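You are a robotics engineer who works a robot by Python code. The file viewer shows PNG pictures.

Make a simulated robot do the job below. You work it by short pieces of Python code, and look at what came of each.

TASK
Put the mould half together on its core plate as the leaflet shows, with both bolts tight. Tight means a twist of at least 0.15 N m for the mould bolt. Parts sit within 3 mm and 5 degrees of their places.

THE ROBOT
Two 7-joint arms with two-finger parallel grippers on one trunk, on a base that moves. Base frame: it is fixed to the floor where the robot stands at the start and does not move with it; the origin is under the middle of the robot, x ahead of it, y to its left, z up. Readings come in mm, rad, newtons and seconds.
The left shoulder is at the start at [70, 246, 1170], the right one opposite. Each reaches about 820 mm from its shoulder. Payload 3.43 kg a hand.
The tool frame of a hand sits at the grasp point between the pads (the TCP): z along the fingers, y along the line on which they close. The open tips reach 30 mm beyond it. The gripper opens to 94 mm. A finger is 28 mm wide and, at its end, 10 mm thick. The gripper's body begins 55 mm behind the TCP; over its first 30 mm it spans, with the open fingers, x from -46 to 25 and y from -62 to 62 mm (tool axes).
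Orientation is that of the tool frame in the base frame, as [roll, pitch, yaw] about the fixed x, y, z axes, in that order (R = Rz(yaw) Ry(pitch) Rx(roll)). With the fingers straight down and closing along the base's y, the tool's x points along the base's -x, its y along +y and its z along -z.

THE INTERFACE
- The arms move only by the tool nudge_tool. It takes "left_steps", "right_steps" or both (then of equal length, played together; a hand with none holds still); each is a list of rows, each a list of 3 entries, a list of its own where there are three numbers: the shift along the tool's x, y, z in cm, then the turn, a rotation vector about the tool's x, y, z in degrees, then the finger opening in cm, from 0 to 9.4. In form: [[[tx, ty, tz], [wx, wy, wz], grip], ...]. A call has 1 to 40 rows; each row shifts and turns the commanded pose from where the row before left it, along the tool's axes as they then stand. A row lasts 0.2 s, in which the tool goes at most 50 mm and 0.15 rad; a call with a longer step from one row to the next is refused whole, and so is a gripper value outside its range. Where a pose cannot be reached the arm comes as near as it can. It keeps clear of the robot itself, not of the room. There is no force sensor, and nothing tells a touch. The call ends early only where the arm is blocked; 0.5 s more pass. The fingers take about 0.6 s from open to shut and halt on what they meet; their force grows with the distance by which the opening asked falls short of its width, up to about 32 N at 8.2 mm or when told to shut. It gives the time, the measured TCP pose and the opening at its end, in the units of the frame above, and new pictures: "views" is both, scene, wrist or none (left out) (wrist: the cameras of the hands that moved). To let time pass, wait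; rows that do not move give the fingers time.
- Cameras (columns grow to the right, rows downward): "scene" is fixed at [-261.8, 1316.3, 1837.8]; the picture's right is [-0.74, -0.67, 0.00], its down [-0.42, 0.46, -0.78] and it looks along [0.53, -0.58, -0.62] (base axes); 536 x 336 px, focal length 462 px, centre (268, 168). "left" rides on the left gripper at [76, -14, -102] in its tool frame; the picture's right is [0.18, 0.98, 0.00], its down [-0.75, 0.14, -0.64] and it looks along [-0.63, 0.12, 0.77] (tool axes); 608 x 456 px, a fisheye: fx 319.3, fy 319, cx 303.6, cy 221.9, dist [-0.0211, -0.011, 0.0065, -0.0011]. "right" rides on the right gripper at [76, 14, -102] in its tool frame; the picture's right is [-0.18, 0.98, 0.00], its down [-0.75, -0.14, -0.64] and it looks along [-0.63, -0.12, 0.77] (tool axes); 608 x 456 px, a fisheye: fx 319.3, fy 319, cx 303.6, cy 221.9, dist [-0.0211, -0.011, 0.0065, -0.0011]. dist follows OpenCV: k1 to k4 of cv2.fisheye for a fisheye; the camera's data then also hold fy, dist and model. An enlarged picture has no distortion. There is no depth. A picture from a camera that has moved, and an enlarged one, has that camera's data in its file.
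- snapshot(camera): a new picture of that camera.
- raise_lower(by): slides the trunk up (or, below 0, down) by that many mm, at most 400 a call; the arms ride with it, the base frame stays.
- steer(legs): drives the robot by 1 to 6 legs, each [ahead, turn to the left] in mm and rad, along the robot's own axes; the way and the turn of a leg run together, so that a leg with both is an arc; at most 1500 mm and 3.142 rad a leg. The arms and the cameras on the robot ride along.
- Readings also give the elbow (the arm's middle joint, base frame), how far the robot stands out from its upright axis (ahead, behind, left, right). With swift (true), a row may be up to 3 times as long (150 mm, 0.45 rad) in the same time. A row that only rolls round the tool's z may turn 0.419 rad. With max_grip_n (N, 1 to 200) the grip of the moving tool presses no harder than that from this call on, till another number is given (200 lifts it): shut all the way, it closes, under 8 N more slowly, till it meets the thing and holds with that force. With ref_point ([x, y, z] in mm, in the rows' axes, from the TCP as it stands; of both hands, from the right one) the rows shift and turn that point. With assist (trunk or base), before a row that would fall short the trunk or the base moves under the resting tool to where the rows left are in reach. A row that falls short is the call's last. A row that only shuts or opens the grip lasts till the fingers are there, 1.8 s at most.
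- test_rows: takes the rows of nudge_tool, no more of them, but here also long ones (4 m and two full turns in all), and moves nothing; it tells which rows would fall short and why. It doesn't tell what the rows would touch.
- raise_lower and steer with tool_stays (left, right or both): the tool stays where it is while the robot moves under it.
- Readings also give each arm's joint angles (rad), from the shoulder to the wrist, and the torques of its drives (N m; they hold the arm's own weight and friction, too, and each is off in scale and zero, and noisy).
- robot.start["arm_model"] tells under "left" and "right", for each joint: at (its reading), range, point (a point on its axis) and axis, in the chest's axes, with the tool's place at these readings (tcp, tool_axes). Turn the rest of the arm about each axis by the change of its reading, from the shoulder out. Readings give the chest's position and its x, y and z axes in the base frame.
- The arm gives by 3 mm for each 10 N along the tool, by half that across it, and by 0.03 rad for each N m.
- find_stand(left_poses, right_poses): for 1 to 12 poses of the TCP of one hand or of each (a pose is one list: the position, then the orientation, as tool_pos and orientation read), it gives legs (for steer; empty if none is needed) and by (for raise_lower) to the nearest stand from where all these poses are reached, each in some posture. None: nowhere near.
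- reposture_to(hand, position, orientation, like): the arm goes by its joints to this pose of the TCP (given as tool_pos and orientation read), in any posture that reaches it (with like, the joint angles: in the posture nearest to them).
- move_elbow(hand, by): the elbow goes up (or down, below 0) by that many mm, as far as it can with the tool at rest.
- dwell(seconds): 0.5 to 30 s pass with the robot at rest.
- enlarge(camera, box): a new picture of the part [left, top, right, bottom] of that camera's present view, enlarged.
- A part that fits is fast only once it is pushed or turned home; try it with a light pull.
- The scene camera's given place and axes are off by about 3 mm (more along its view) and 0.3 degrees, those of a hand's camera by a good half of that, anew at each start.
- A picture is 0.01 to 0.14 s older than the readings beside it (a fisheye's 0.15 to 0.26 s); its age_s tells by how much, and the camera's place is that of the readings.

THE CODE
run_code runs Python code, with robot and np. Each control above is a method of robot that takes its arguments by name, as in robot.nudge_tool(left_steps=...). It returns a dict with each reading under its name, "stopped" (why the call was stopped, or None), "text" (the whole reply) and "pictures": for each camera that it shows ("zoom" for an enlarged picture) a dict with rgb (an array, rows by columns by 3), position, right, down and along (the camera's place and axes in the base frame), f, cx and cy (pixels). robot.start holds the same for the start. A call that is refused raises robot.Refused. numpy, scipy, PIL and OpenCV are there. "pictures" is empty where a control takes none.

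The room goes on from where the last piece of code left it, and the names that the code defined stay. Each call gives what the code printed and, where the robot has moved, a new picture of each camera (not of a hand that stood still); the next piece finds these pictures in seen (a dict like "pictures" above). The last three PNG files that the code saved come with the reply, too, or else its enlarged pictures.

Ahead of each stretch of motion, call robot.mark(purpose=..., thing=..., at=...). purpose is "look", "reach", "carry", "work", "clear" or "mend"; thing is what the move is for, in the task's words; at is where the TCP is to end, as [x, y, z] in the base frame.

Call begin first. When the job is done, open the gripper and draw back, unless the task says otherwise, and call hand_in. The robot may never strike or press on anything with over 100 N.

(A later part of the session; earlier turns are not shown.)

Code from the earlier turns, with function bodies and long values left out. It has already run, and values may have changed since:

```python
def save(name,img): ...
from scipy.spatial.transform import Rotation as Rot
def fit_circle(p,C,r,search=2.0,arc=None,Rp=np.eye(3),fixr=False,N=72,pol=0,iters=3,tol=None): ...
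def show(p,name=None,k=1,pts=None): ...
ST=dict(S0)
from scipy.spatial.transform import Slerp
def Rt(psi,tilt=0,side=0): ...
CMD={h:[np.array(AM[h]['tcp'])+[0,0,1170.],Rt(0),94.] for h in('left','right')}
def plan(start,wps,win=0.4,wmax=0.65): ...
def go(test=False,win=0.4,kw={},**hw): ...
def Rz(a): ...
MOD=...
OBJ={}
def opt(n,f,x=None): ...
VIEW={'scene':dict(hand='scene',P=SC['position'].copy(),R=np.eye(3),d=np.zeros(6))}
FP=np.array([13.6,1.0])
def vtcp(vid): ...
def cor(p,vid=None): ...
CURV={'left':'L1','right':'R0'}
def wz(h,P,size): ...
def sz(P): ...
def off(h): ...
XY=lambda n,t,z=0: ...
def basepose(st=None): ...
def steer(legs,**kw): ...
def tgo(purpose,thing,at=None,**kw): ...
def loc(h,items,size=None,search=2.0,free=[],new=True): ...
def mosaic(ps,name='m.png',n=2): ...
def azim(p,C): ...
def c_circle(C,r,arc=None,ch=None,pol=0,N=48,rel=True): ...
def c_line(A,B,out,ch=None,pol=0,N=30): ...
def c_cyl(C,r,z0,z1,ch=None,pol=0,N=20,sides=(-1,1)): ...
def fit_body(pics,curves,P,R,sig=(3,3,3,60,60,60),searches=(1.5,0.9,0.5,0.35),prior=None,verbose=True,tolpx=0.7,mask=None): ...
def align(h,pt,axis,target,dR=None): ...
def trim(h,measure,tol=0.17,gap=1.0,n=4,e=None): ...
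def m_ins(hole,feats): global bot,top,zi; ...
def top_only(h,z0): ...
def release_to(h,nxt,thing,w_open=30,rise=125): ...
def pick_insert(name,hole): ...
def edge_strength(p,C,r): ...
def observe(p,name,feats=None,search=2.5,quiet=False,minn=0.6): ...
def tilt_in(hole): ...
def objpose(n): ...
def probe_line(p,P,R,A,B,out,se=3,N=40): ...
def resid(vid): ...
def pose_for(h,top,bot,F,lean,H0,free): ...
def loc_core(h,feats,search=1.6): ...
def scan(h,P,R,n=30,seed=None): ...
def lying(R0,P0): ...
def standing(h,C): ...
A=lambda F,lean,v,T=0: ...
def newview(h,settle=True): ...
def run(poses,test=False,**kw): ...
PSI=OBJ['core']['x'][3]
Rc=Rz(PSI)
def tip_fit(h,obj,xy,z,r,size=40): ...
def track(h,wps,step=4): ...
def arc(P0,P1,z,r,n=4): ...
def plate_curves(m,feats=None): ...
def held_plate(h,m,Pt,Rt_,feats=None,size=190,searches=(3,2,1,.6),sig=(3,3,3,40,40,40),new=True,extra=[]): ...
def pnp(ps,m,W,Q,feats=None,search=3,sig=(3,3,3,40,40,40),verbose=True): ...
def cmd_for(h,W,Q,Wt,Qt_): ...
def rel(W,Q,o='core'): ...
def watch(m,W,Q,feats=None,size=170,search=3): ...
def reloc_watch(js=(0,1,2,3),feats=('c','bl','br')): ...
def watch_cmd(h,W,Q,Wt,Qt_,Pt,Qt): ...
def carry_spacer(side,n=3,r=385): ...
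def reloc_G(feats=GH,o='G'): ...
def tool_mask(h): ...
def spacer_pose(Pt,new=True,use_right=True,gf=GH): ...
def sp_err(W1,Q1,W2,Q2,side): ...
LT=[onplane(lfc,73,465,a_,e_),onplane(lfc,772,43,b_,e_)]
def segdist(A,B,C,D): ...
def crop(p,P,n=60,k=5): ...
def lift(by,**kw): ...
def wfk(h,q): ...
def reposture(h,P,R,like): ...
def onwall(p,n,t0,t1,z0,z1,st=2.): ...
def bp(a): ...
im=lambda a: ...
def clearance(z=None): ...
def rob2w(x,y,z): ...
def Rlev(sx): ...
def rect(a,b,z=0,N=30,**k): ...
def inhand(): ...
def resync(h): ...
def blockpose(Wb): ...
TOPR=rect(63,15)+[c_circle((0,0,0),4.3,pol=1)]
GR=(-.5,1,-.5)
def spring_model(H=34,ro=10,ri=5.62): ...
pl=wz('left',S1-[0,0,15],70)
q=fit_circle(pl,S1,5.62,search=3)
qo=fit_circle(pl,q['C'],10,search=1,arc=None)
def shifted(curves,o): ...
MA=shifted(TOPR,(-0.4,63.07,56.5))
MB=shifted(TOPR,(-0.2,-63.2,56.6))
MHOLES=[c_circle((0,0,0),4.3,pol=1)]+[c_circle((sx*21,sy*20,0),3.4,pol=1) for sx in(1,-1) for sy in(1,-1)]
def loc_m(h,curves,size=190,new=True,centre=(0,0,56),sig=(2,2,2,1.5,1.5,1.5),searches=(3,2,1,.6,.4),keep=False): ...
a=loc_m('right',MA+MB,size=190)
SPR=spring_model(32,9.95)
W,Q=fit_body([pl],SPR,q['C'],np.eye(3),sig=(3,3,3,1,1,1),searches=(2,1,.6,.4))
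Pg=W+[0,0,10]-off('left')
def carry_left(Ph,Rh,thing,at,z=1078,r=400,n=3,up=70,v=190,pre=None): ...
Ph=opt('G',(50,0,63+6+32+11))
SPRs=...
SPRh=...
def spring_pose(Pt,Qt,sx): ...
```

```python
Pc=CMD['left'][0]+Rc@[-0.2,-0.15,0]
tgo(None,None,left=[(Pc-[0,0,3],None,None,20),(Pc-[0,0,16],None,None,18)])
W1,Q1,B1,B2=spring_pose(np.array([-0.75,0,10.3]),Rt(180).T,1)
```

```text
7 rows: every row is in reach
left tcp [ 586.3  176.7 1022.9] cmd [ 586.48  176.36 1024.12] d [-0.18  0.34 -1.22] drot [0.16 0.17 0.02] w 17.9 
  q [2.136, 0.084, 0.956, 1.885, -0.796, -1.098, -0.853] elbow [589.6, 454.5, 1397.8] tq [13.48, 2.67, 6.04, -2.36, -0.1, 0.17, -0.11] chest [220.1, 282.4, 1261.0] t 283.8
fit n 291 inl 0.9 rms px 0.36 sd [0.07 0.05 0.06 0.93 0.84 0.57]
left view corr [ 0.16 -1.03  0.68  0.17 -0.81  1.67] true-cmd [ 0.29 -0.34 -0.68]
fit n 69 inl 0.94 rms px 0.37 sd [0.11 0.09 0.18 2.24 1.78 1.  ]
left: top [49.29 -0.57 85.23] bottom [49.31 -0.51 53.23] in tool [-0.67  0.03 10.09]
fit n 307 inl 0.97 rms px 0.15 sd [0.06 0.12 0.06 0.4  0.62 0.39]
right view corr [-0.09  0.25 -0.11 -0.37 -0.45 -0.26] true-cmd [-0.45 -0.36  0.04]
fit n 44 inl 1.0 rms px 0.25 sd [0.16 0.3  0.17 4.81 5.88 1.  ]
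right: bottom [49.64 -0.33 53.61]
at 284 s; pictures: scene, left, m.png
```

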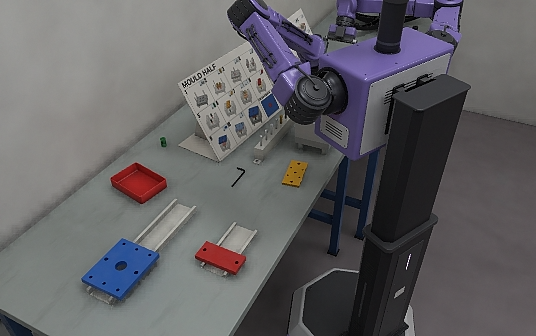

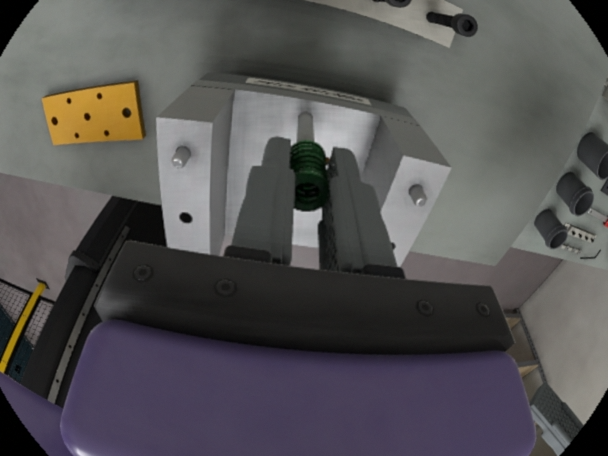

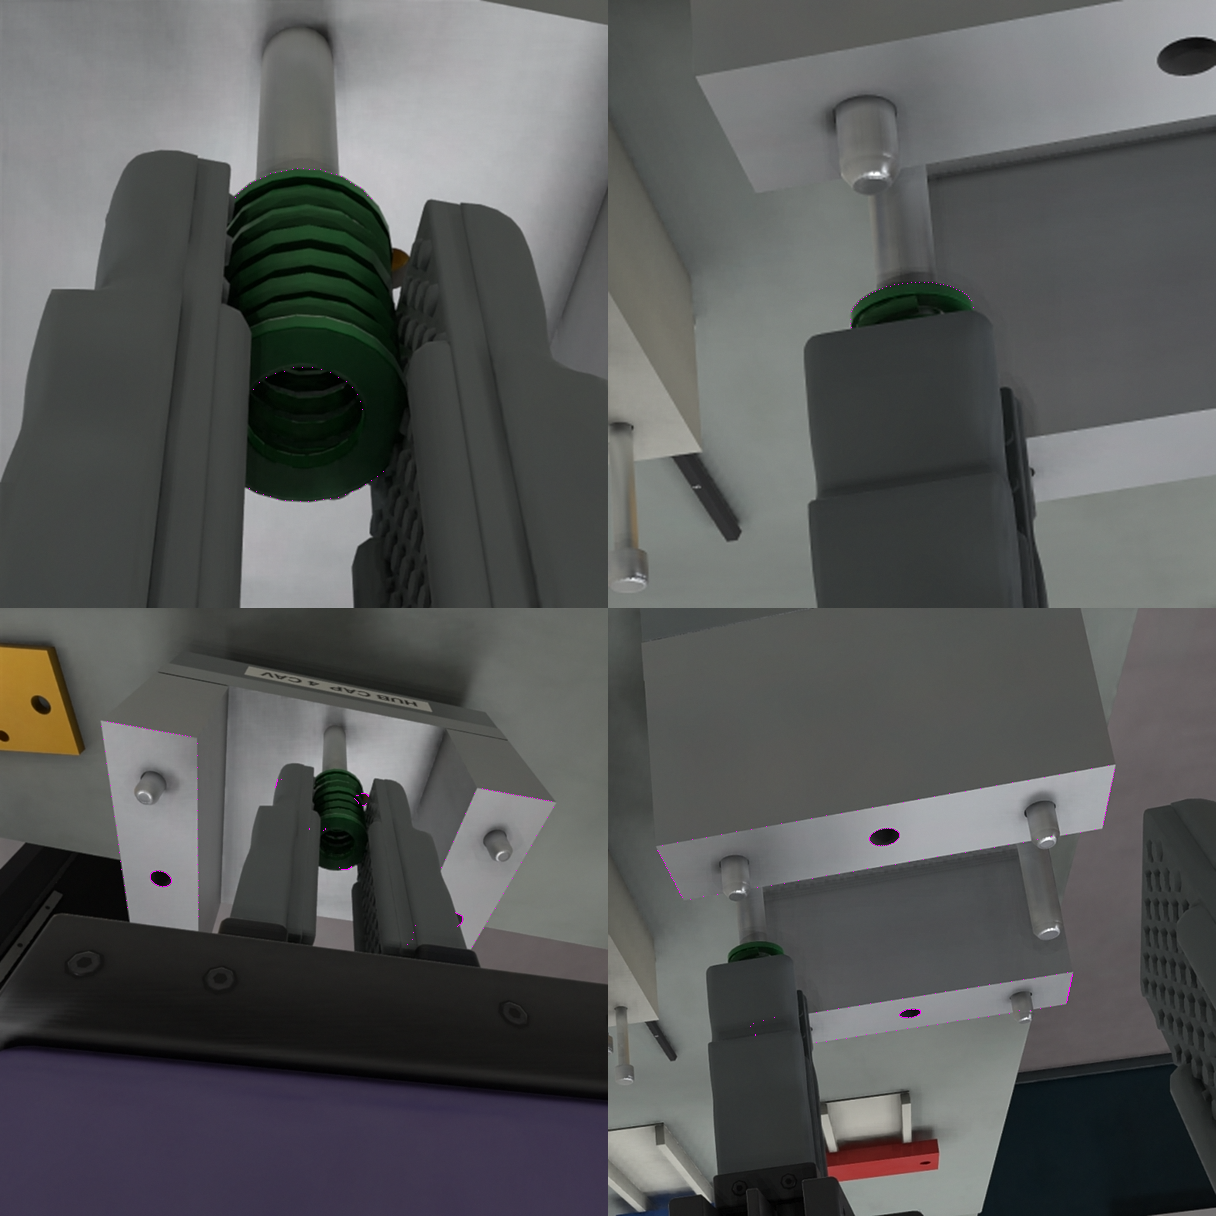

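```python
Pc=CMD['left'][0]+Rc@[0.5,0.45,-52.6]
tgo(None,None,left=[(Pc+[0,0,5],None,None,55),(Pc,None,None,20),(None,None,None,20,0.3),(None,None,38,50,0.4),(None,None,None,20,0.2)])
S2=np.array([938.5,557.4,890.5]); R2=Rt(-50,18); Pg2=S2+[0,0,-10]-20*R2[:,2]
P1=Pc+[0,0,75]; ar=arc(P1,XY(900,360,1060),1078,400,3); sl=Slerp([0,1],Rot.from_matrix([CMD['left'][1],R2]))
w=[(P1,None,None,120)]+[(a,sl((i+1)/4.5).as_matrix(),None,200) for i,a in enumerate(ar)]+[(XY(930,370,1040),R2,44,200),(XY(1035,335,975),None,None,160),(Pg2+[0,0,38],None,None,100)]
ps=plan(CMD['left'],w,0.5)
def body_pts(P_,R_): return [P_+R_@np.array(c,float) for c in [(x,y,z) for x in(-46,25) for y in(-62,62) for z in(-55,-120)]+[(96,0,-85),(96,0,-125),(0,30,30),(0,-30,30),(0,0,-190)]]
LB=(XY(820,280,860),XY(776,-137,860))
def leaf_d(p):
    a,b,c=LB[0],LB[1],LT[0]; u=(b-a); v=(c-a); s,t_=np.linalg.lstsq(np.stack([u,v],1),p-a,rcond=None)[0]; return np.linalg.norm(a+np.clip(s,0,1)*u+np.clip(t_,0,1)*v-p)
print([round(min(leaf_d(p) for p in body_pts(P_,R_))) for P_,R_,g in ps])
track('left',w,step=3)
tgo('reach','spring',at=Pg2,left=w,win=0.5); clearance()
newview('left'); pl=wz('left',S2-[0,0,15],70); W,Q=fit_body([pl],SPR,S2,np.eye(3),sig=(3,3,1,1,1,1),searches=(4,2,1,.6,.4)); print(W,off('left'))
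mosaic([pl,sz([900,540,1080])])
```

```text
13 rows: every row is in reach
left tcp [588.5 176.3 971.5] cmd [586.82 176.94 971.52] d [ 1.68 -0.64 -0.02] drot [-0.07  0.1  -0.04] w 38.5 
  q [2.04, 0.024, 0.883, 1.847, -0.918, -0.993, -0.84] elbow [596.5, 436.6, 1372.3] tq [13.96, 2.44, 5.97, -1.64, -0.01, 0.04, -0.1] chest [220.4, 283.2, 1258.6] t 287.3
[174, 181, 192, 199, 196, 184, 169, 156, 137, 117, 99, 84, 71, 58, 43, 27, 34, 51, 64, 70, 51, 33, 39, 37, 37, 41, 47, 50]
0 [587. 177. 978.] [ 2.    0.07  0.93  1.86 -0.96 -1.07 -0.79] 0.0 [ 606.  448. 1365.] 422
3 [ 590.  181. 1038.] [ 1.99  0.22  1.11  1.91 -0.89 -1.31 -0.7 ] 0.0 [ 611.  487. 1367.] 411
6 [ 645.  246. 1071.] [ 2.02  0.52  1.12  1.98 -0.88 -1.38 -0.56] 0.0 [ 605.  575. 1364.] 394
9 [ 697.  327. 1078.] [ 2.03  0.83  1.08  2.01 -0.92 -1.41 -0.43] 0.0 [ 577.  657. 1343.] 386
12 [ 729.  417. 1078.] [ 2.04  1.13  1.05  2.03 -0.96 -1.45 -0.29] 0.0 [ 528.  724. 1314.] 382
15 [ 756.  504. 1068.] [ 2.01  1.37  1.07  1.97 -1.01 -1.46 -0.16] 0.0 [ 480.  763. 1282.] 396
18 [ 789.  582. 1046.] [ 1.93  1.47  1.1   1.82 -1.05 -1.39 -0.07] 0.0 [ 457.  775. 1267.] 432
21 [ 856.  601. 1006.] [ 1.79  1.26  1.09  1.48 -0.98 -1.21 -0.2 ] 0.0 [ 509.  745. 1271.] 502
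24 [917. 586. 962.] [ 1.61  0.98  1.12  1.09 -0.83 -1.12 -0.39] 0.0 [ 569.  689. 1254.] 565
27 [935. 562. 938.] [ 1.54  0.86  1.12  0.95 -0.78 -1.08 -0.43] 0.0 [ 588.  660. 1240.] 582
28 rows: every row is in reach
left tcp [934.5 562.3 935.6] cmd [934.53 562.13 937.52] d [-0.03  0.17 -1.92] drot [0.08 0.18 0.38] w 43.3 
  q [1.749, 0.724, 0.611, 0.955, -0.367, -0.925, -0.621] elbow [601.2, 637.9, 1281.3] tq [17.91, -1.73, 4.96, -3.37, 0.13, 0.34, -0.14] chest [220.0, 282.3, 1260.1] t 293.3
elbow [ 603.03  633.98 1276.57] wrist [1025.3   344.82] 1116.5234397650056 forearm axis to leaflet top 95.0 j6 axis (n,t,z) [-0.5  -0.59  0.63]
fit n 100 inl 1.0 rms px 0.39 sd [0.07 0.06 0.1  0.88 0.9  1.  ]
[941.46 555.9  891.2 ] [-0.55  0.18 -1.2 ]
at 294 s; pictures: scene, left, m.png
```

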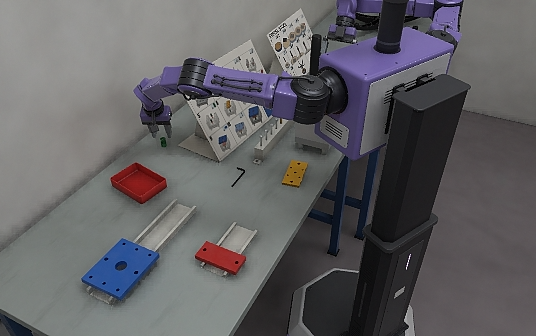

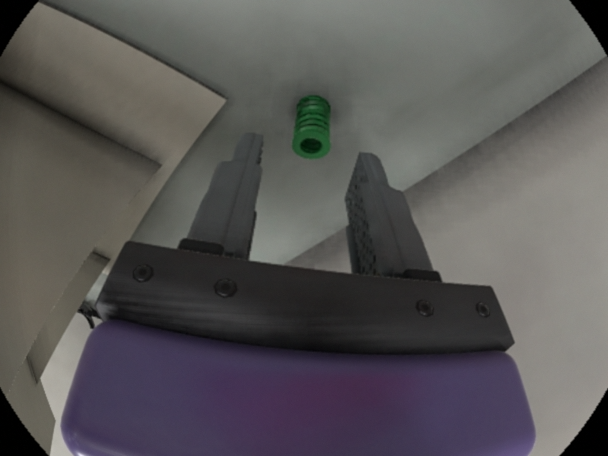

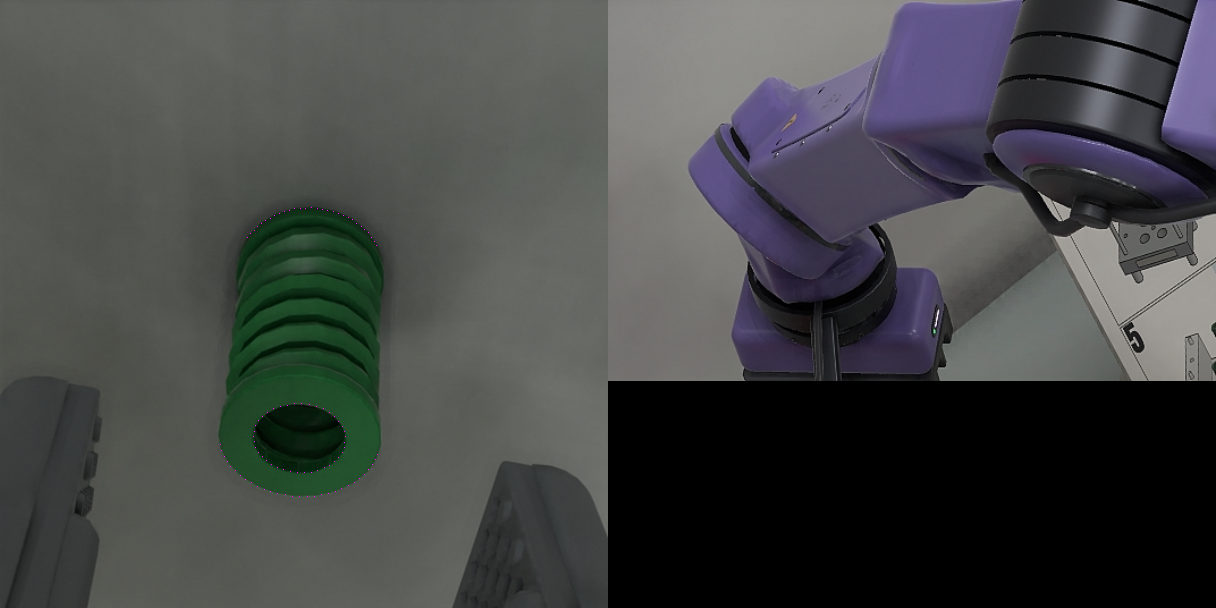

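```python
S2=W; Pg2=S2+[0,0,-10]-20*R2[:,2]-off('left')
tgo(None,None,left=[(Pg2,None,None,60),(None,None,None,50,0.4),(None,None,8,50,0.5),(None,None,None,50,0.4)])
assert 16<ST['left_width']<21
Rh=Rt(PSI-180,18); Ph=opt('G',(-50,0,63+6+32))+[0,0,-10]-20*Rh[:,2]
pre=[(Pg2+[0,0,8],None,None,40),(Pg2+[0,0,40],None,None,100),(XY(1035,340,985),None,None,150),(XY(920,370,1060),None,None,190)]
carry_left(Ph,Rh,'spring',Ph-[0,0,69],z=1095,r=395,pre=pre)
Pt2=Rh.T@(np.array([0,0,10.])+20*Rh[:,2]); Qt2=Rh.T@Rc
W1,Q1,B1,B2=spring_pose(Pt2,Qt2,-1)
```

```text
12 rows: every row is in reach
left tcp [937.9 561.3 898.7] cmd [938.04 560.46 901.42] d [-0.14  0.84 -2.72] drot [0.08 0.18 0.26] w 18.0 
  q [1.616, 0.674, 0.656, 0.833, -0.319, -0.908, -0.688] elbow [609.4, 618.7, 1245.6] tq [18.47, 0.21, 4.28, -3.27, 0.17, 0.22, -0.11] chest [219.9, 282.4, 1260.1] t 296.9
30 rows: every row is in reach
left tcp [ 498.1  148.  1037.3] cmd [ 497.53  147.17 1038.14] d [ 0.57  0.83 -0.84] drot [-0.51  0.06 -0.06] w 18.0 
  q [2.047, 0.108, 1.082, 1.937, -0.607, -1.03, -0.92] elbow [597.8, 459.7, 1379.6] tq [12.64, 2.39, 6.71, -1.75, 0.14, 0.29, -0.09] chest [219.9, 282.2, 1259.7] t 303.2
fit n 510 inl 1.0 rms px 0.24 sd [0.03 0.03 0.06 0.83 0.81 0.52]
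left view corr [-0.14 -0.48  0.23 -0.34 -0.37  0.21] true-cmd [ 0.62  0.62 -0.48]
fit n 73 inl 0.97 rms px 0.31 sd [0.1  0.07 0.08 2.49 2.11 1.  ]
left: top [-48.68   0.37 100.7 ] bottom [-48.96   0.08  68.7 ] in tool [-2.61 -0.04 10.16]
fit n 296 inl 0.99 rms px 0.18 sd [0.06 0.12 0.06 0.37 0.66 0.46]
right view corr [-0.05 -0.23  0.1   0.39 -0.05 -0.35] true-cmd [-0.51 -0.59  0.14]
fit n 52 inl 0.98 rms px 0.28 sd [0.18 0.27 0.15 4.38 5.   1.  ]
right: bottom [-48.57   0.2   69.06]
at 304 s; pictures: scene, left, m.png
```

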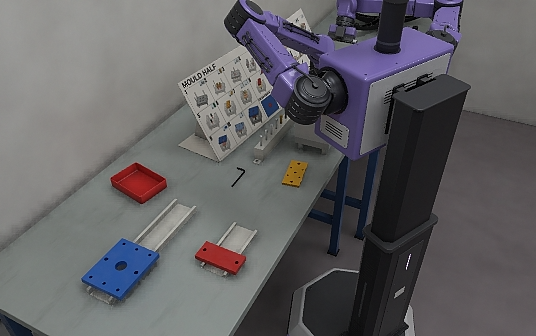

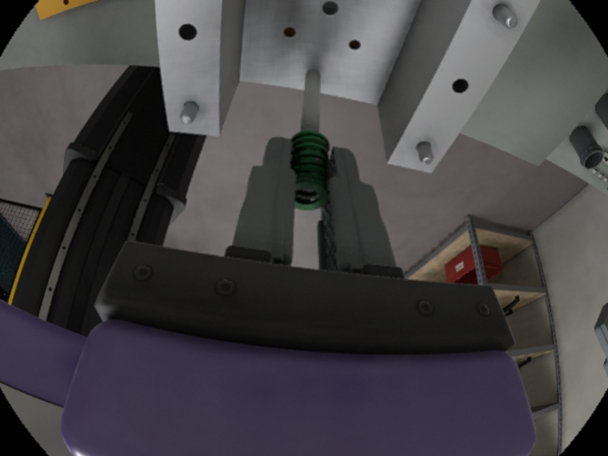

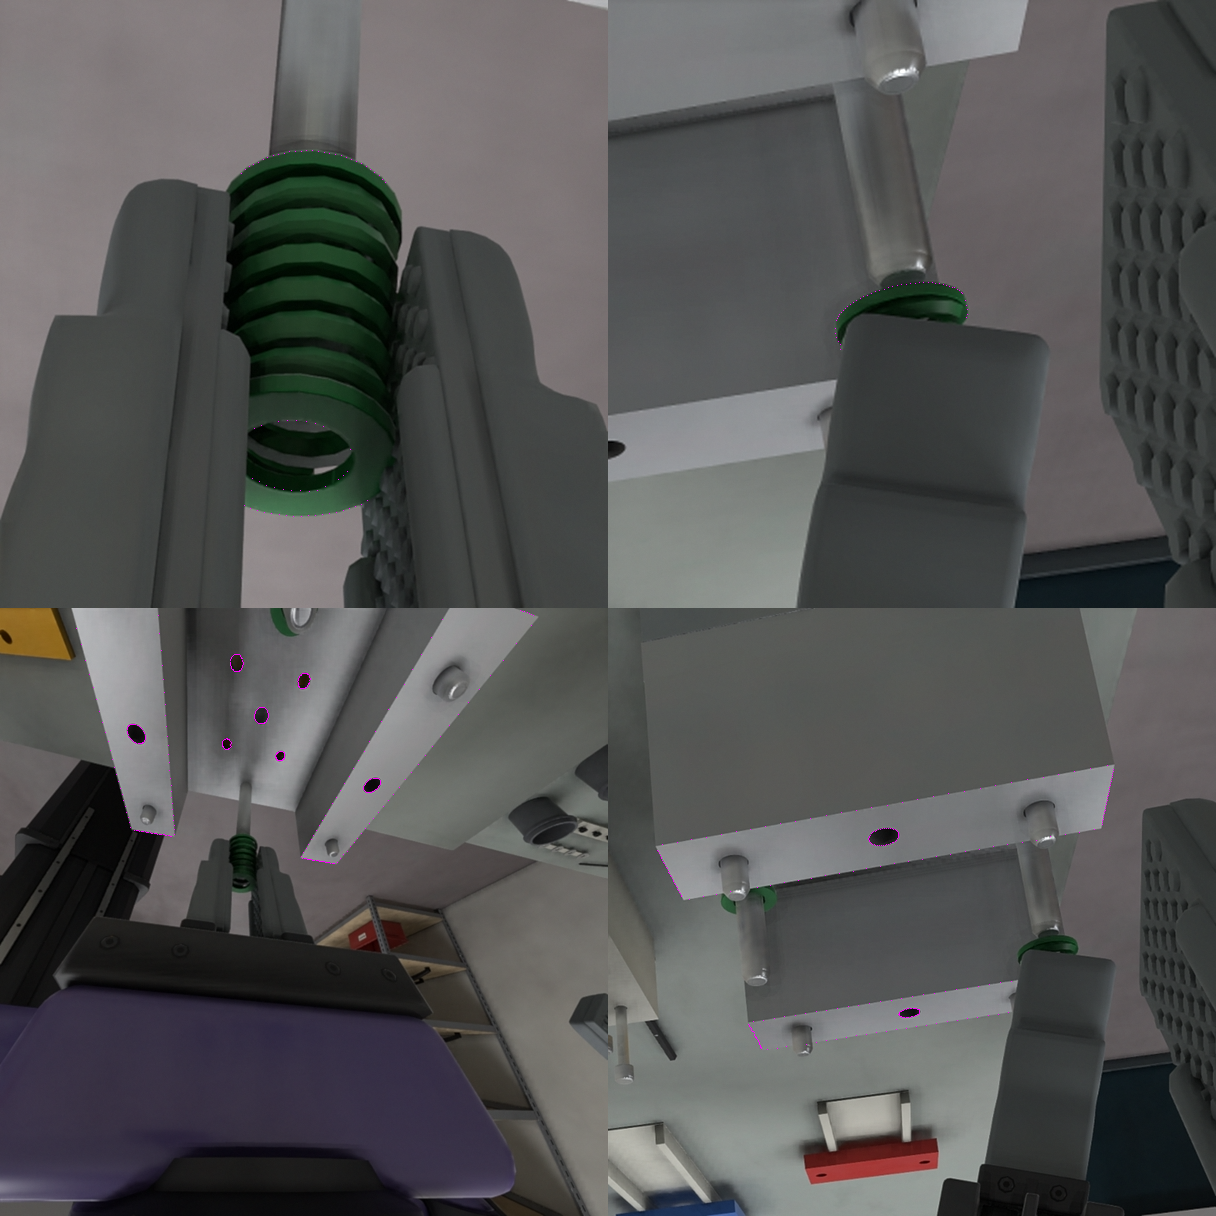

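```python
Bm=(B1+B2)/2
Pc,Rn=align('left',Bm,Q1[:,2],opt('G',(-50,0.2,68.9)))
tgo(None,None,left=[(Pc-[0,0,2],Rn,None,15),(Pc-[0,0,15],None,None,18)])
W1,Q1,B1,B2=spring_pose(np.array([-2.6,0,10.2]),Qt2,-1)
```

```text
7 rows: every row is in reach
left tcp [ 495.7  147.8 1023.7] cmd [ 496.12  146.37 1023.21] d [-0.42  1.43  0.49] drot [-0.04 -0.04 -0.07] w 18.0 
  q [2.032, 0.075, 1.058, 1.923, -0.63, -1.009, -0.915] elbow [601.3, 447.9, 1380.0] tq [12.76, 2.45, 6.58, -1.37, 0.16, 0.28, -0.12] chest [219.8, 282.2, 1259.7] t 305.3
fit n 576 inl 1.0 rms px 0.23 sd [0.04 0.04 0.06 0.99 0.82 0.29]
left view corr [ 0.64 -0.36 -0.41 -1.14 -0.57 -0.77] true-cmd [ 0.37  0.52 -0.11]
fit n 73 inl 0.99 rms px 0.38 sd [0.12 0.09 0.09 2.96 2.52 1.  ]
left: top [-50.41   0.14  86.1 ] bottom [-50.28   0.31  54.1 ] in tool [-2.6  -0.02 10.12]
fit n 299 inl 0.98 rms px 0.2 sd [0.06 0.12 0.06 0.37 0.67 0.48]
right view corr [-0.02  0.1  -0.1  -0.3  -0.3  -0.26] true-cmd [-0.53 -0.48  0.04]
fit n 50 inl 1.0 rms px 0.25 sd [0.19 0.27 0.16 4.45 5.26 1.  ]
right: bottom [-49.82   0.44  54.41]
at 306 s; pictures: scene, left, m.png
```

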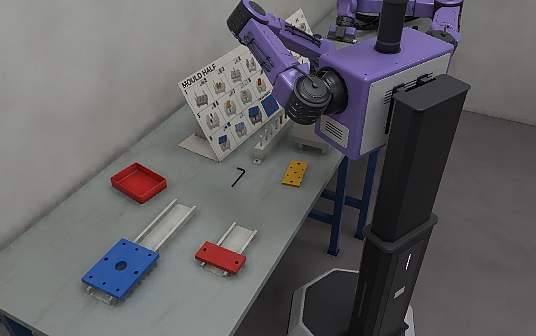

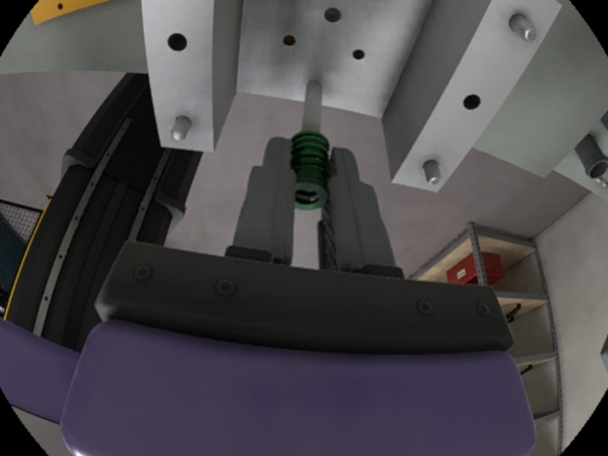

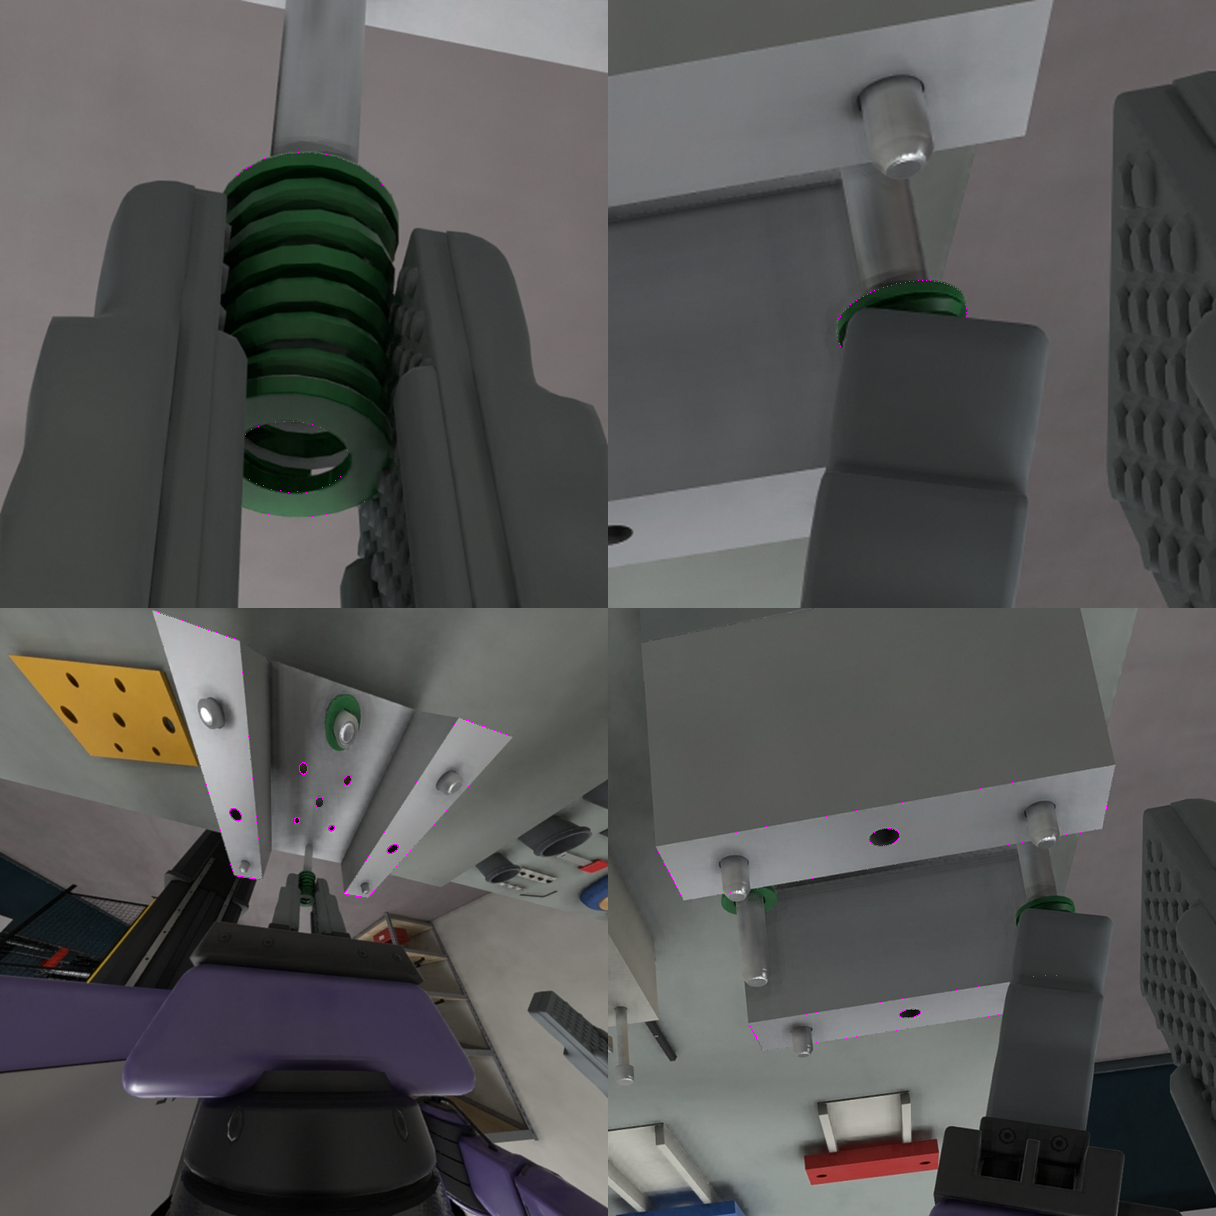

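```python
Pc=CMD['left'][0]+Rc@[0.1,-0.2,-53.6]
tgo(None,None,left=[(Pc+[0,0,5],None,None,55),(Pc,None,None,20),(None,None,None,20,0.3),(None,None,38,50,0.4),(None,None,None,20,0.2)])
Y0=OBJ['yellow']['x']; print(Y0,MOD['yellow'])
for psi in(Y0[3],Y0[3]-180):
    R_=Rt(psi); w=[(Pc+[0,0,75],None,None,120),(Y0[:3]+[20,-40,150],R_,76,150),(Y0[:3]+[0,0,21],None,None,100)]
    print(psi,go(test=True,left=w)['text']); track('left',w,step=6)
```

```text
13 rows: every row is in reach
left tcp [497.  146.9 970.3] cmd [496.27 146.22 969.61] d [0.73 0.68 0.69] drot [ 0.06 -0.01 -0.11] w 38.0 
  q [1.932, 0.017, 0.981, 1.878, -0.745, -0.913, -0.93] elbow [606.8, 431.6, 1345.4] tq [13.64, 2.7, 6.77, -0.79, 0.21, 0.18, -0.1] chest [219.7, 283.6, 1259.0] t 308.9
[479.8  365.46 868.07 -64.91] {'c': (array([0., 0., 0.]), 4.4), 'pf': (array([50.,  0.,  0.]), 5.25), 'pn': (array([-50.,   0.,   0.]), 5.25), 'h0': (array([21., 20.,  0.]), 3.4), 'h1': (array([ 21., -20.,   0.]), 3.4), 'h2': (array([-21., -20.,   0.]), 3.4), 'h3': (array([-21.,  20.,   0.]), 3.4)}
26 rows: left hand would fall short: row 18 (row 18: joint 4 at its end (1 is at the shoulder); short by 8.0 mm and 0.035 rad; another posture of the arm reaches the last pose; with assist the robot looks for a place from which the rows are in reach)
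-64.90843800229888 left hand would fall short: row 18 (row 18: joint 4 at its end (1 is at the shoulder); short by 8.0 mm and 0.035 rad; another posture of the arm reaches the last pose; with assist the robot looks for a place from which the rows are in reach)
0 [496. 146. 976.] [ 1.9   0.05  1.02  1.88 -0.79 -0.97 -0.88] 0.0 [ 613.  438. 1338.] 417
6 [ 497.  182. 1039.] [ 1.96  0.28  1.17  2.1  -0.85 -1.13 -0.36] 0.0 [ 616.  502. 1356.] 365
12 [ 499.  261. 1028.] [ 2.05  0.47  1.06  2.38 -1.1  -1.13  0.53] 0.0 [ 605.  562. 1371.] 290
18 [497. 332. 998.] [ 2.    0.64  0.94  2.5  -1.32 -1.28  1.25] 0.064 [ 600.  609. 1346.] 256
24 [481. 364. 894.] [ 1.62  0.71  0.79  2.46 -1.81 -1.29  1.33] 0.0 [ 607.  626. 1251.] 267
25 [480. 365. 889.] [ 1.6   0.72  0.79  2.46 -1.83 -1.3   1.33] 0.0 [ 606.  628. 1246.] 269
24 rows: left hand would fall short: row 16, 17 (row 16: joint 4 at its end (1 is at the shoulder); short by 3.0 mm and 0.017 rad; another posture of the arm reaches the last pose; with assist the robot looks for a place from which the rows are in reach)
-244.90843800229888 left hand would fall short: row 16, 17 (row 16: joint 4 at its end (1 is at the shoulder); short by 3.0 mm and 0.017 rad; another posture of the arm reaches the last pose; with assist the robot looks for a place from which the rows are in reach)
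0 [496. 146. 976.] [ 1.9   0.05  1.02  1.88 -0.79 -0.97 -0.88] 0.0 [ 613.  438. 1338.] 417
6 [ 497.  188. 1038.] [ 1.83  0.29  1.26  2.06 -0.83 -1.36 -0.95] 0.0 [ 625.  503. 1325.] 375
12 [ 499.  280. 1025.] [ 1.74  0.58  1.28  2.37 -1.07 -1.57 -1.48] 0.0 [ 620.  584. 1295.] 292
18 [491. 343. 962.] [ 1.56  0.81  1.12  2.5  -1.49 -1.57 -1.82] 0.049 [ 596.  648. 1246.] 256
23 [480. 365. 889.] [ 1.39  0.84  0.97  2.46 -1.82 -1.47 -1.86] 0.0 [ 585.  658. 1206.] 268
at 309 s; pictures: scene, left
```

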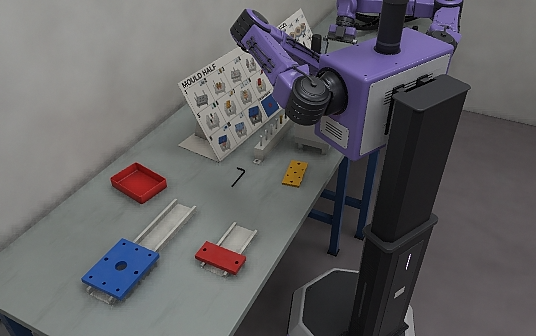

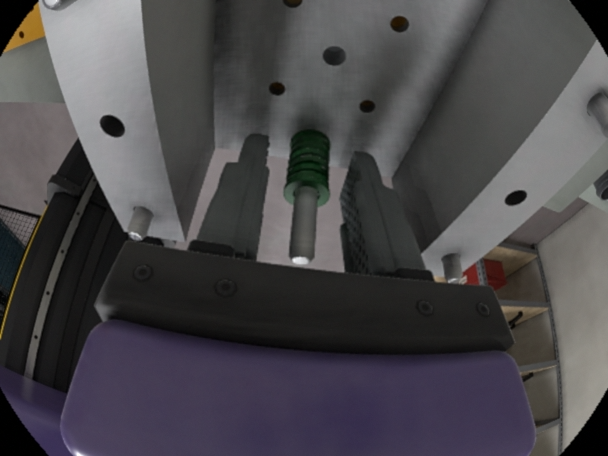

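```python
Ry=Rt(Y0[3])
tgo('reach','yellow plate',at=Y0[:3]+[0,0,22],left=[(Pc+[0,0,78],None,None,120),(np.array([500,250,1050.]),Rt(-115,6),76,150)])
r=steer([[-90,0]],tool_stays='both'); ST['_moved']=True; chest,hd=basepose(); SH=wfk('left',np.array(ST['left_joint angles']))[2][1].copy(); print(SH)
w=[(Y0[:3]+[5,-15,150],Ry,76,150),(Y0[:3]+[0,0,50],None,None,100)]
track('left',w,step=4)
tgo(None,None,left=w)
a=loc('left',['yellow'],size=150,search=3.5); print(off('left')); mosaic(a)
```

```text
12 rows: every row is in reach
left tcp [ 499.9  250.7 1049.2] cmd [ 500.  250. 1050.] d [-0.1  0.7 -0.8] drot [-0.26 -0.11  0.28] w 75.6 
  q [2.567, 0.14, 0.834, 2.372, -0.686, -0.644, -0.171] elbow [514.2, 489.7, 1492.6] tq [9.04, 3.65, 3.33, -2.6, 0.05, 0.11, -0.14] chest [219.5, 283.5, 1259.3] t 312.1
None [135.6, 301.7, -0.215] [ 132.5  301.7 1260.2] -12.297634764526975
left tcp [ 501.1  251.2 1048.6] cmd [ 500.  250. 1050.] d [ 1.1  1.2 -1.4] drot [-0.1   0.09  0.03] w 75.6 
  q [2.41, 0.195, 0.766, 2.101, -0.62, -0.822, -0.361] elbow [467.4, 520.3, 1459.3] tq [12.8, 2.81, 4.75, -2.58, 0.04, 0.16, -0.1] chest [132.5, 301.7, 1260.2] t 314.7
right tcp [ 616.7  -29.8 1108.9] cmd [ 616.66  -29.39 1108.97] d [ 0.04 -0.41 -0.07] drot [-0.04  0.12 -0.08] w 94.0 
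  q [1.773, 0.817, 1.292, 1.321, 1.73, 1.845, 0.894] elbow [319.6, -186.8, 1297.2] tq [18.09, -1.36, 8.48, -1.09, 0.44, 0.19, -0.02] chest [132.5, 301.7, 1260.2] t 314.7
[ 253.23  527.36 1260.3 ]
0 [ 499.  254. 1049.] [ 2.37  0.24  0.79  2.11 -0.69 -0.86 -0.26] 0.0 [ 473.  528. 1452.] 361
4 [ 491.  308. 1031.] [ 2.34  0.4   0.75  2.26 -0.93 -0.93  0.37] 0.0 [ 480.  574. 1436.] 321
8 [484. 354. 996.] [ 2.22  0.55  0.71  2.35 -1.18 -1.02  0.87] 0.0 [ 495.  613. 1398.] 298
12 [480. 365. 923.] [ 1.93  0.6   0.71  2.29 -1.5  -1.04  0.99] 0.0 [ 521.  620. 1328.] 315
13 [480. 365. 918.] [ 1.9   0.62  0.73  2.28 -1.52 -1.06  1.  ] 0.0 [ 522.  623. 1319.] 317
14 rows: every row is in reach
left tcp [480.8 366.5 917.2] cmd [479.8  365.46 918.07] d [ 1.    1.04 -0.87] drot [-0.22  0.19 -0.1 ] w 75.6 
  q [2.365, -0.23, 0.3, 2.279, -0.649, -0.091, 0.145] elbow [448.6, 410.6, 1438.7] tq [11.23, 2.5, 0.54, -0.34, -0.05, 0.12, -0.13] chest [132.3, 301.9, 1258.5] t 318.0
L107 yellow {'c': [-0.2, -0.3], 'pf': [-0.1, -0.6], 'pn': [-0.2, -0.1], 'h0': [-0.0, -0.4], 'h1': [-0.2, -0.4], 'h2': [-0.3, -0.2], 'h3': [-0.1, -0.2]} miss []
cost 0.2 n 20 rms mm 0.008 bad []
 view L107 [ 0.37 -0.01 -0.75  0.11 -0.    0.66] true-cmd [ 1.41  1.04 -0.89] [-0.14  0.17 -0.12]
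[ 1.41  1.04 -0.89]
at 318 s; pictures: scene, left, m.png
```

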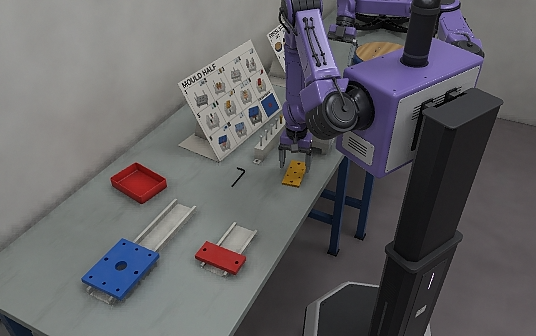

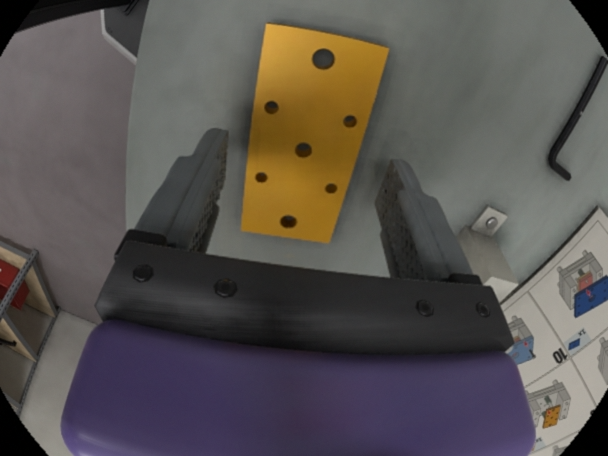

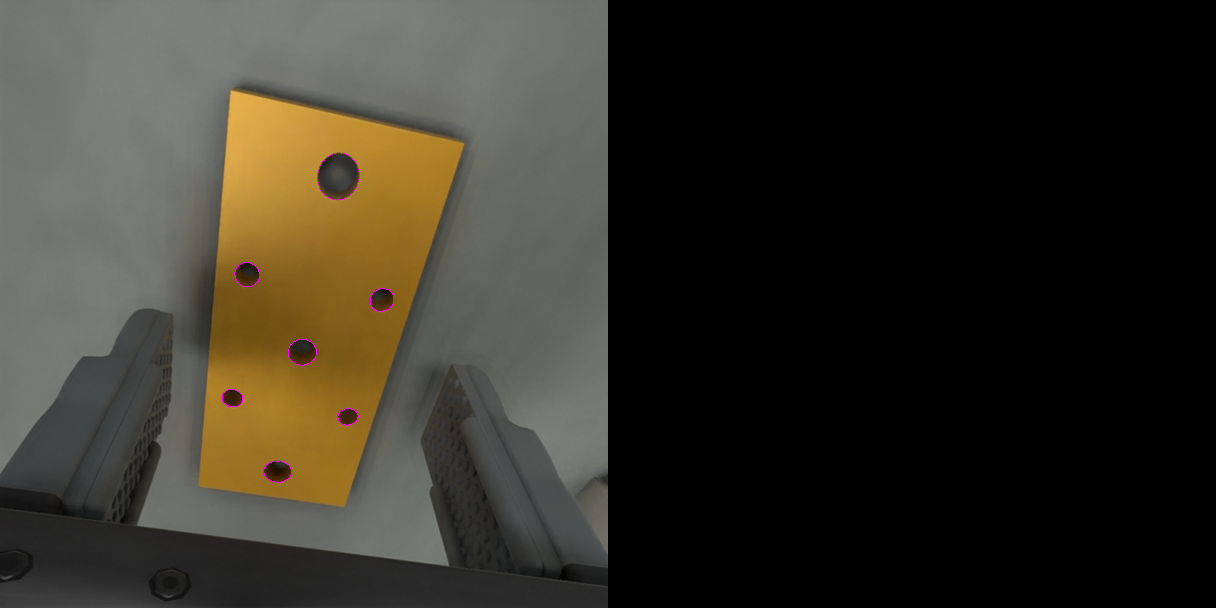

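```python
YC=(1,0.3,-1.3)
Wy,Qy=objpose('yellow')
def yel_holes(z=0,arc=None,feats=None,pol=1): return [c_circle(np.r_[c[:2],z],r,arc=arc,ch=YC,pol=pol,N=36 if arc is None else 16) for f,(c,r) in MOD['yellow'].items() if feats is None or f in feats]
p=wz('left',Wy,120)
for T in(7,8,8.5,9,10):
    p['ov']=[]; W,Q=fit_body([p],yel_holes(-T,arc=(130,230)),Wy,Qy,sig=(.01,.01,3,.1,.1,.1),searches=(1,.6,.4),verbose=False); print(T,'->',T+Wy[2]-W[2])
for s in(1,-1):
    p2=wz('left',Wy,150); W,Q=fit_body([p2],[c_line((-55,s*29,0),(55,s*29,0),(0,s,0),ch=YC,pol=-1)],Wy,Qy,sig=(.01,3,.01,.1,.1,.1),searches=(2,1,.6),verbose=False); print('side',s,Qy.T@(W-Wy))
    W,Q=fit_body([p2],[c_line((s*63,-25,0),(s*63,25,0),(s,0,0),pol=-1)],Wy,Qy,sig=(3,.01,.01,.1,.1,.1),searches=(2,1,.6),verbose=False); print('end',s,Qy.T@(W-Wy))
P,R=vtcp(CURV['left']); print('in tool',R.T@(Wy-P),FP); save('a.png',show(p,k=2))
```

```text
7 -> 8.36092870428979
8 -> 8.361261352224346
8.5 -> 8.361426587122992
9 -> 8.361592149861849
10 -> 8.361926359101176
side 1 [ 0.   -0.05 -0.  ]
end 1 [ 0.13 -0.    0.  ]
side -1 [ 0.    0.07 -0.  ]
end -1 [0.08 0.   0.  ]
in tool [-0.3  -1.53 49.12] [13.9   0.73]
at 318 s; pictures: a.png
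```

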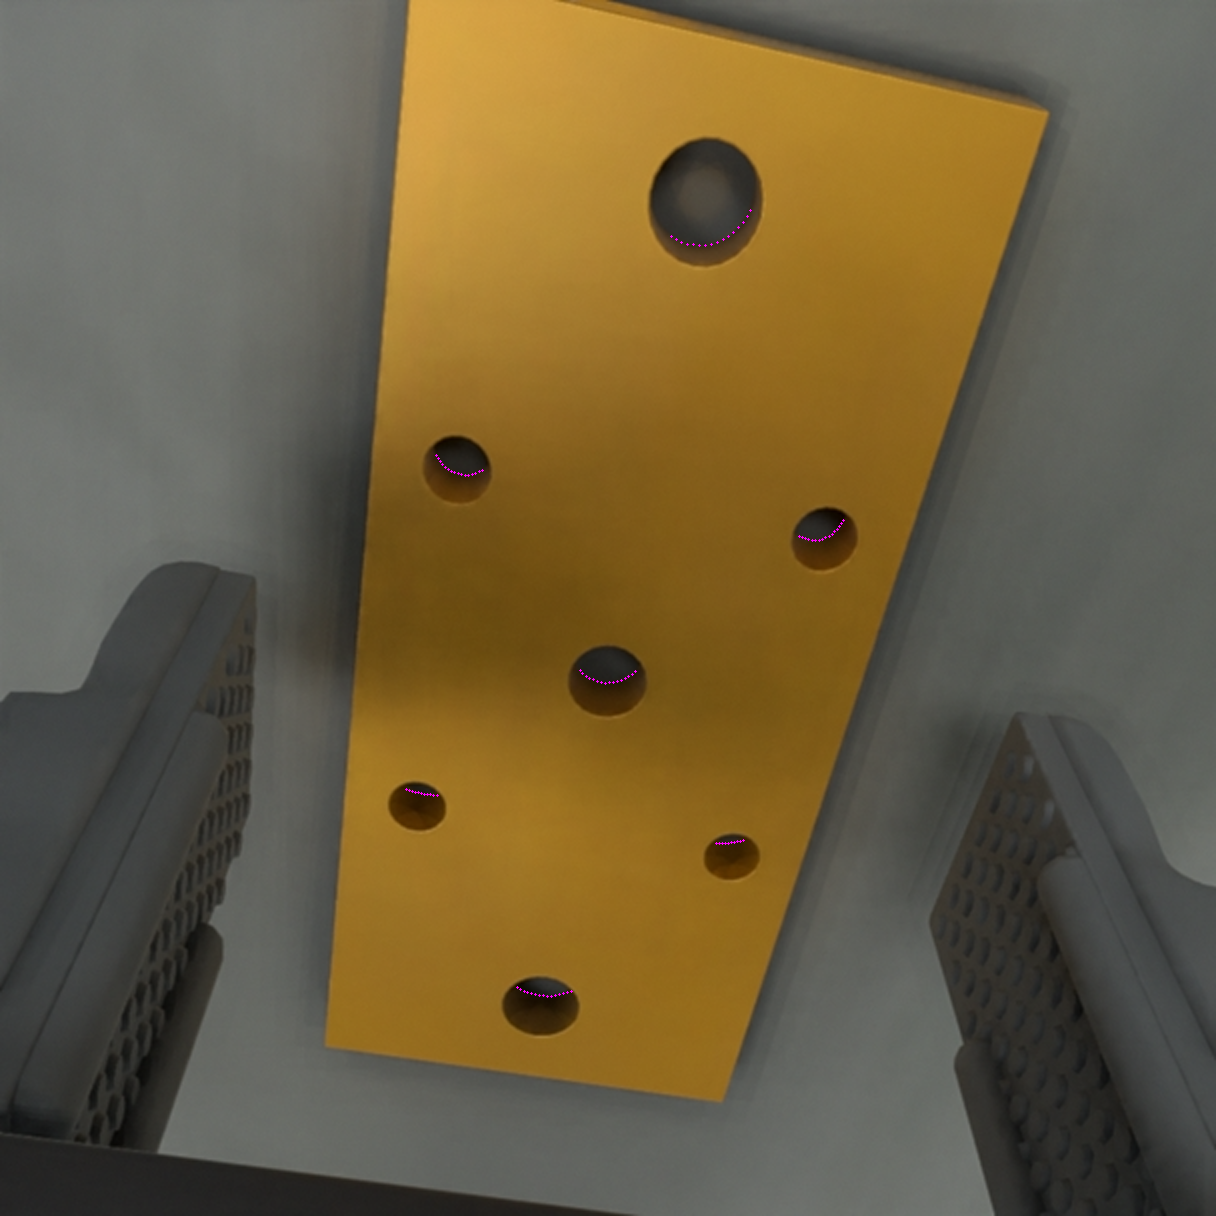

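```python
YEL=yel_holes()+rect(63,29,ch=YC,pol=-1)
Pg=CMD['left'][0]+R@np.array([-0.3,-1.5,26.6]); Rg=Rot.from_rotvec(np.radians([0.14,-0.17,0.1])).as_matrix()@CMD['left'][1]
tgo(None,None,left=[(Pg+[0,0,4],Rg,68,50),(Pg,None,None,15)])
newview('left'); P,R=vtcp(CURV['left']); p=wz('left',Wy,150)
W,Q=fit_body([p],YEL,Wy,Qy,sig=(3,3,3,10,10,10),searches=(2,1,.6,.4),mask=tool_mask('left')); print('in tool',R.T@(W-P),np.degrees(Rot.from_matrix((R@Rt(180).T).T@Q@Rz(180)).as_rotvec())); mosaic([p])
```

```text
6 rows: every row is in reach
left tcp [479.2 365.1 889.2] cmd [478.49 364.49 891.48] d [ 0.71  0.61 -2.28] drot [-0.2   0.3  -0.08] w 68.3 
  q [2.279, -0.309, 0.265, 2.232, -0.651, -0.012, 0.145] elbow [456.4, 387.6, 1417.9] tq [11.49, 3.37, 0.5, 0.11, -0.02, 0.01, -0.13] chest [132.8, 302.1, 1258.5] t 320.2
fit n 333 inl 1.0 rms px 0.27 sd [0.03 0.03 0.07 1.7  2.43 0.55]
in tool [-0.04  1.14 23.12] [-0.09  0.22 -0.04]
at 321 s; pictures: scene, left, m.png
```

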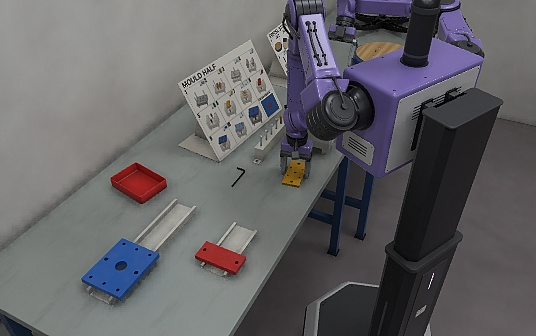

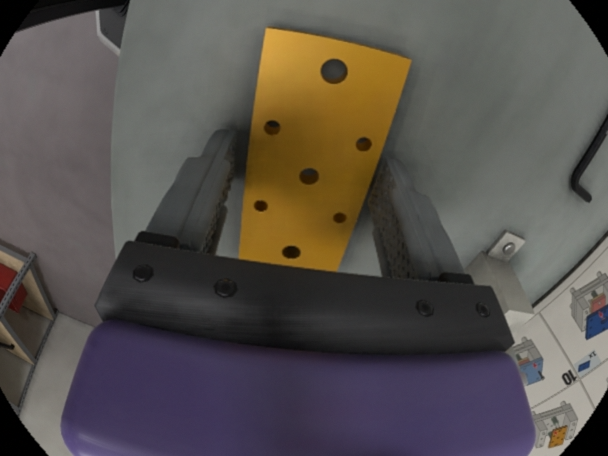

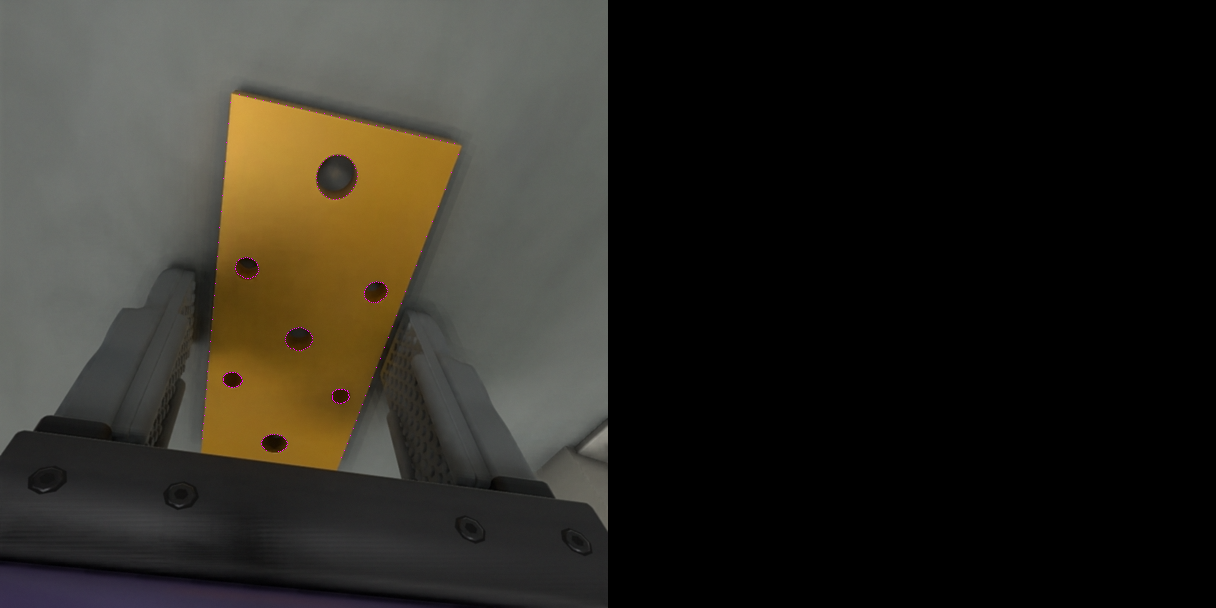

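```python
Pg=CMD['left'][0]+R@np.array([0,0.9,0.9])
tgo(None,None,left=[(Pg,None,None,10),(None,None,None,50,0.4),(None,None,44,50,0.6),(None,None,None,50,0.5)])
print(ST['left_width'])
robot.mark(purpose='carry',thing='yellow plate',at=[float(x) for x in opt('G',(0,0,62))])
tgo(None,None,left=[(Pg+[0,0,6],None,None,25),(Pg+[0,0,40],None,None,70)],win=0.5)
newview('left'); P,R=vtcp(CURV['left']); Wg=P+R@[0,0,22.3]; Qg=R@Rt(180).T; p=wz('left',Wg,150)
W,Q=fit_body([p],YEL,Wg,Qg,sig=(3,3,3,30,30,10),searches=(3,2,1,.6,.4),mask=tool_mask('left')); PtY,QtY=R.T@(W-P),R.T@Q; print('in tool',PtY,np.degrees(Rot.from_matrix(Qg.T@Q).as_rotvec())); mosaic([p])
```

```text
11 rows: every row is in reach
left tcp [480.5 366.1 890.2] cmd [479.31 364.87 890.57] d [ 1.19  1.23 -0.37] drot [-0.2   0.3  -0.08] w 57.3 
  q [2.276, -0.305, 0.264, 2.229, -0.653, -0.016, 0.143] elbow [456.9, 387.8, 1413.8] tq [11.36, 3.04, 0.26, 0.04, -0.07, 0.16, -0.15] chest [132.4, 301.7, 1258.5] t 322.9
57.3
7 rows: every row is in reach
left tcp [481.2 363.9 929.9] cmd [479.31 364.87 930.57] d [ 1.89 -0.97 -0.67] drot [-0.05  0.25 -0.08] w 57.3 
  q [2.41, -0.201, 0.326, 2.3, -0.627, -0.136, 0.147] elbow [445.6, 418.9, 1449.6] tq [12.25, 3.45, 1.14, -0.28, 0.09, -0.04, -0.07] chest [132.6, 301.8, 1258.5] t 324.8
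fit n 330 inl 0.98 rms px 0.36 sd [0.03 0.03 0.07 1.79 2.55 0.57]
in tool [-0.19  0.01 22.54] [-0.14  0.31 -0.05]
at 325 s; pictures: scene, left, m.png
```

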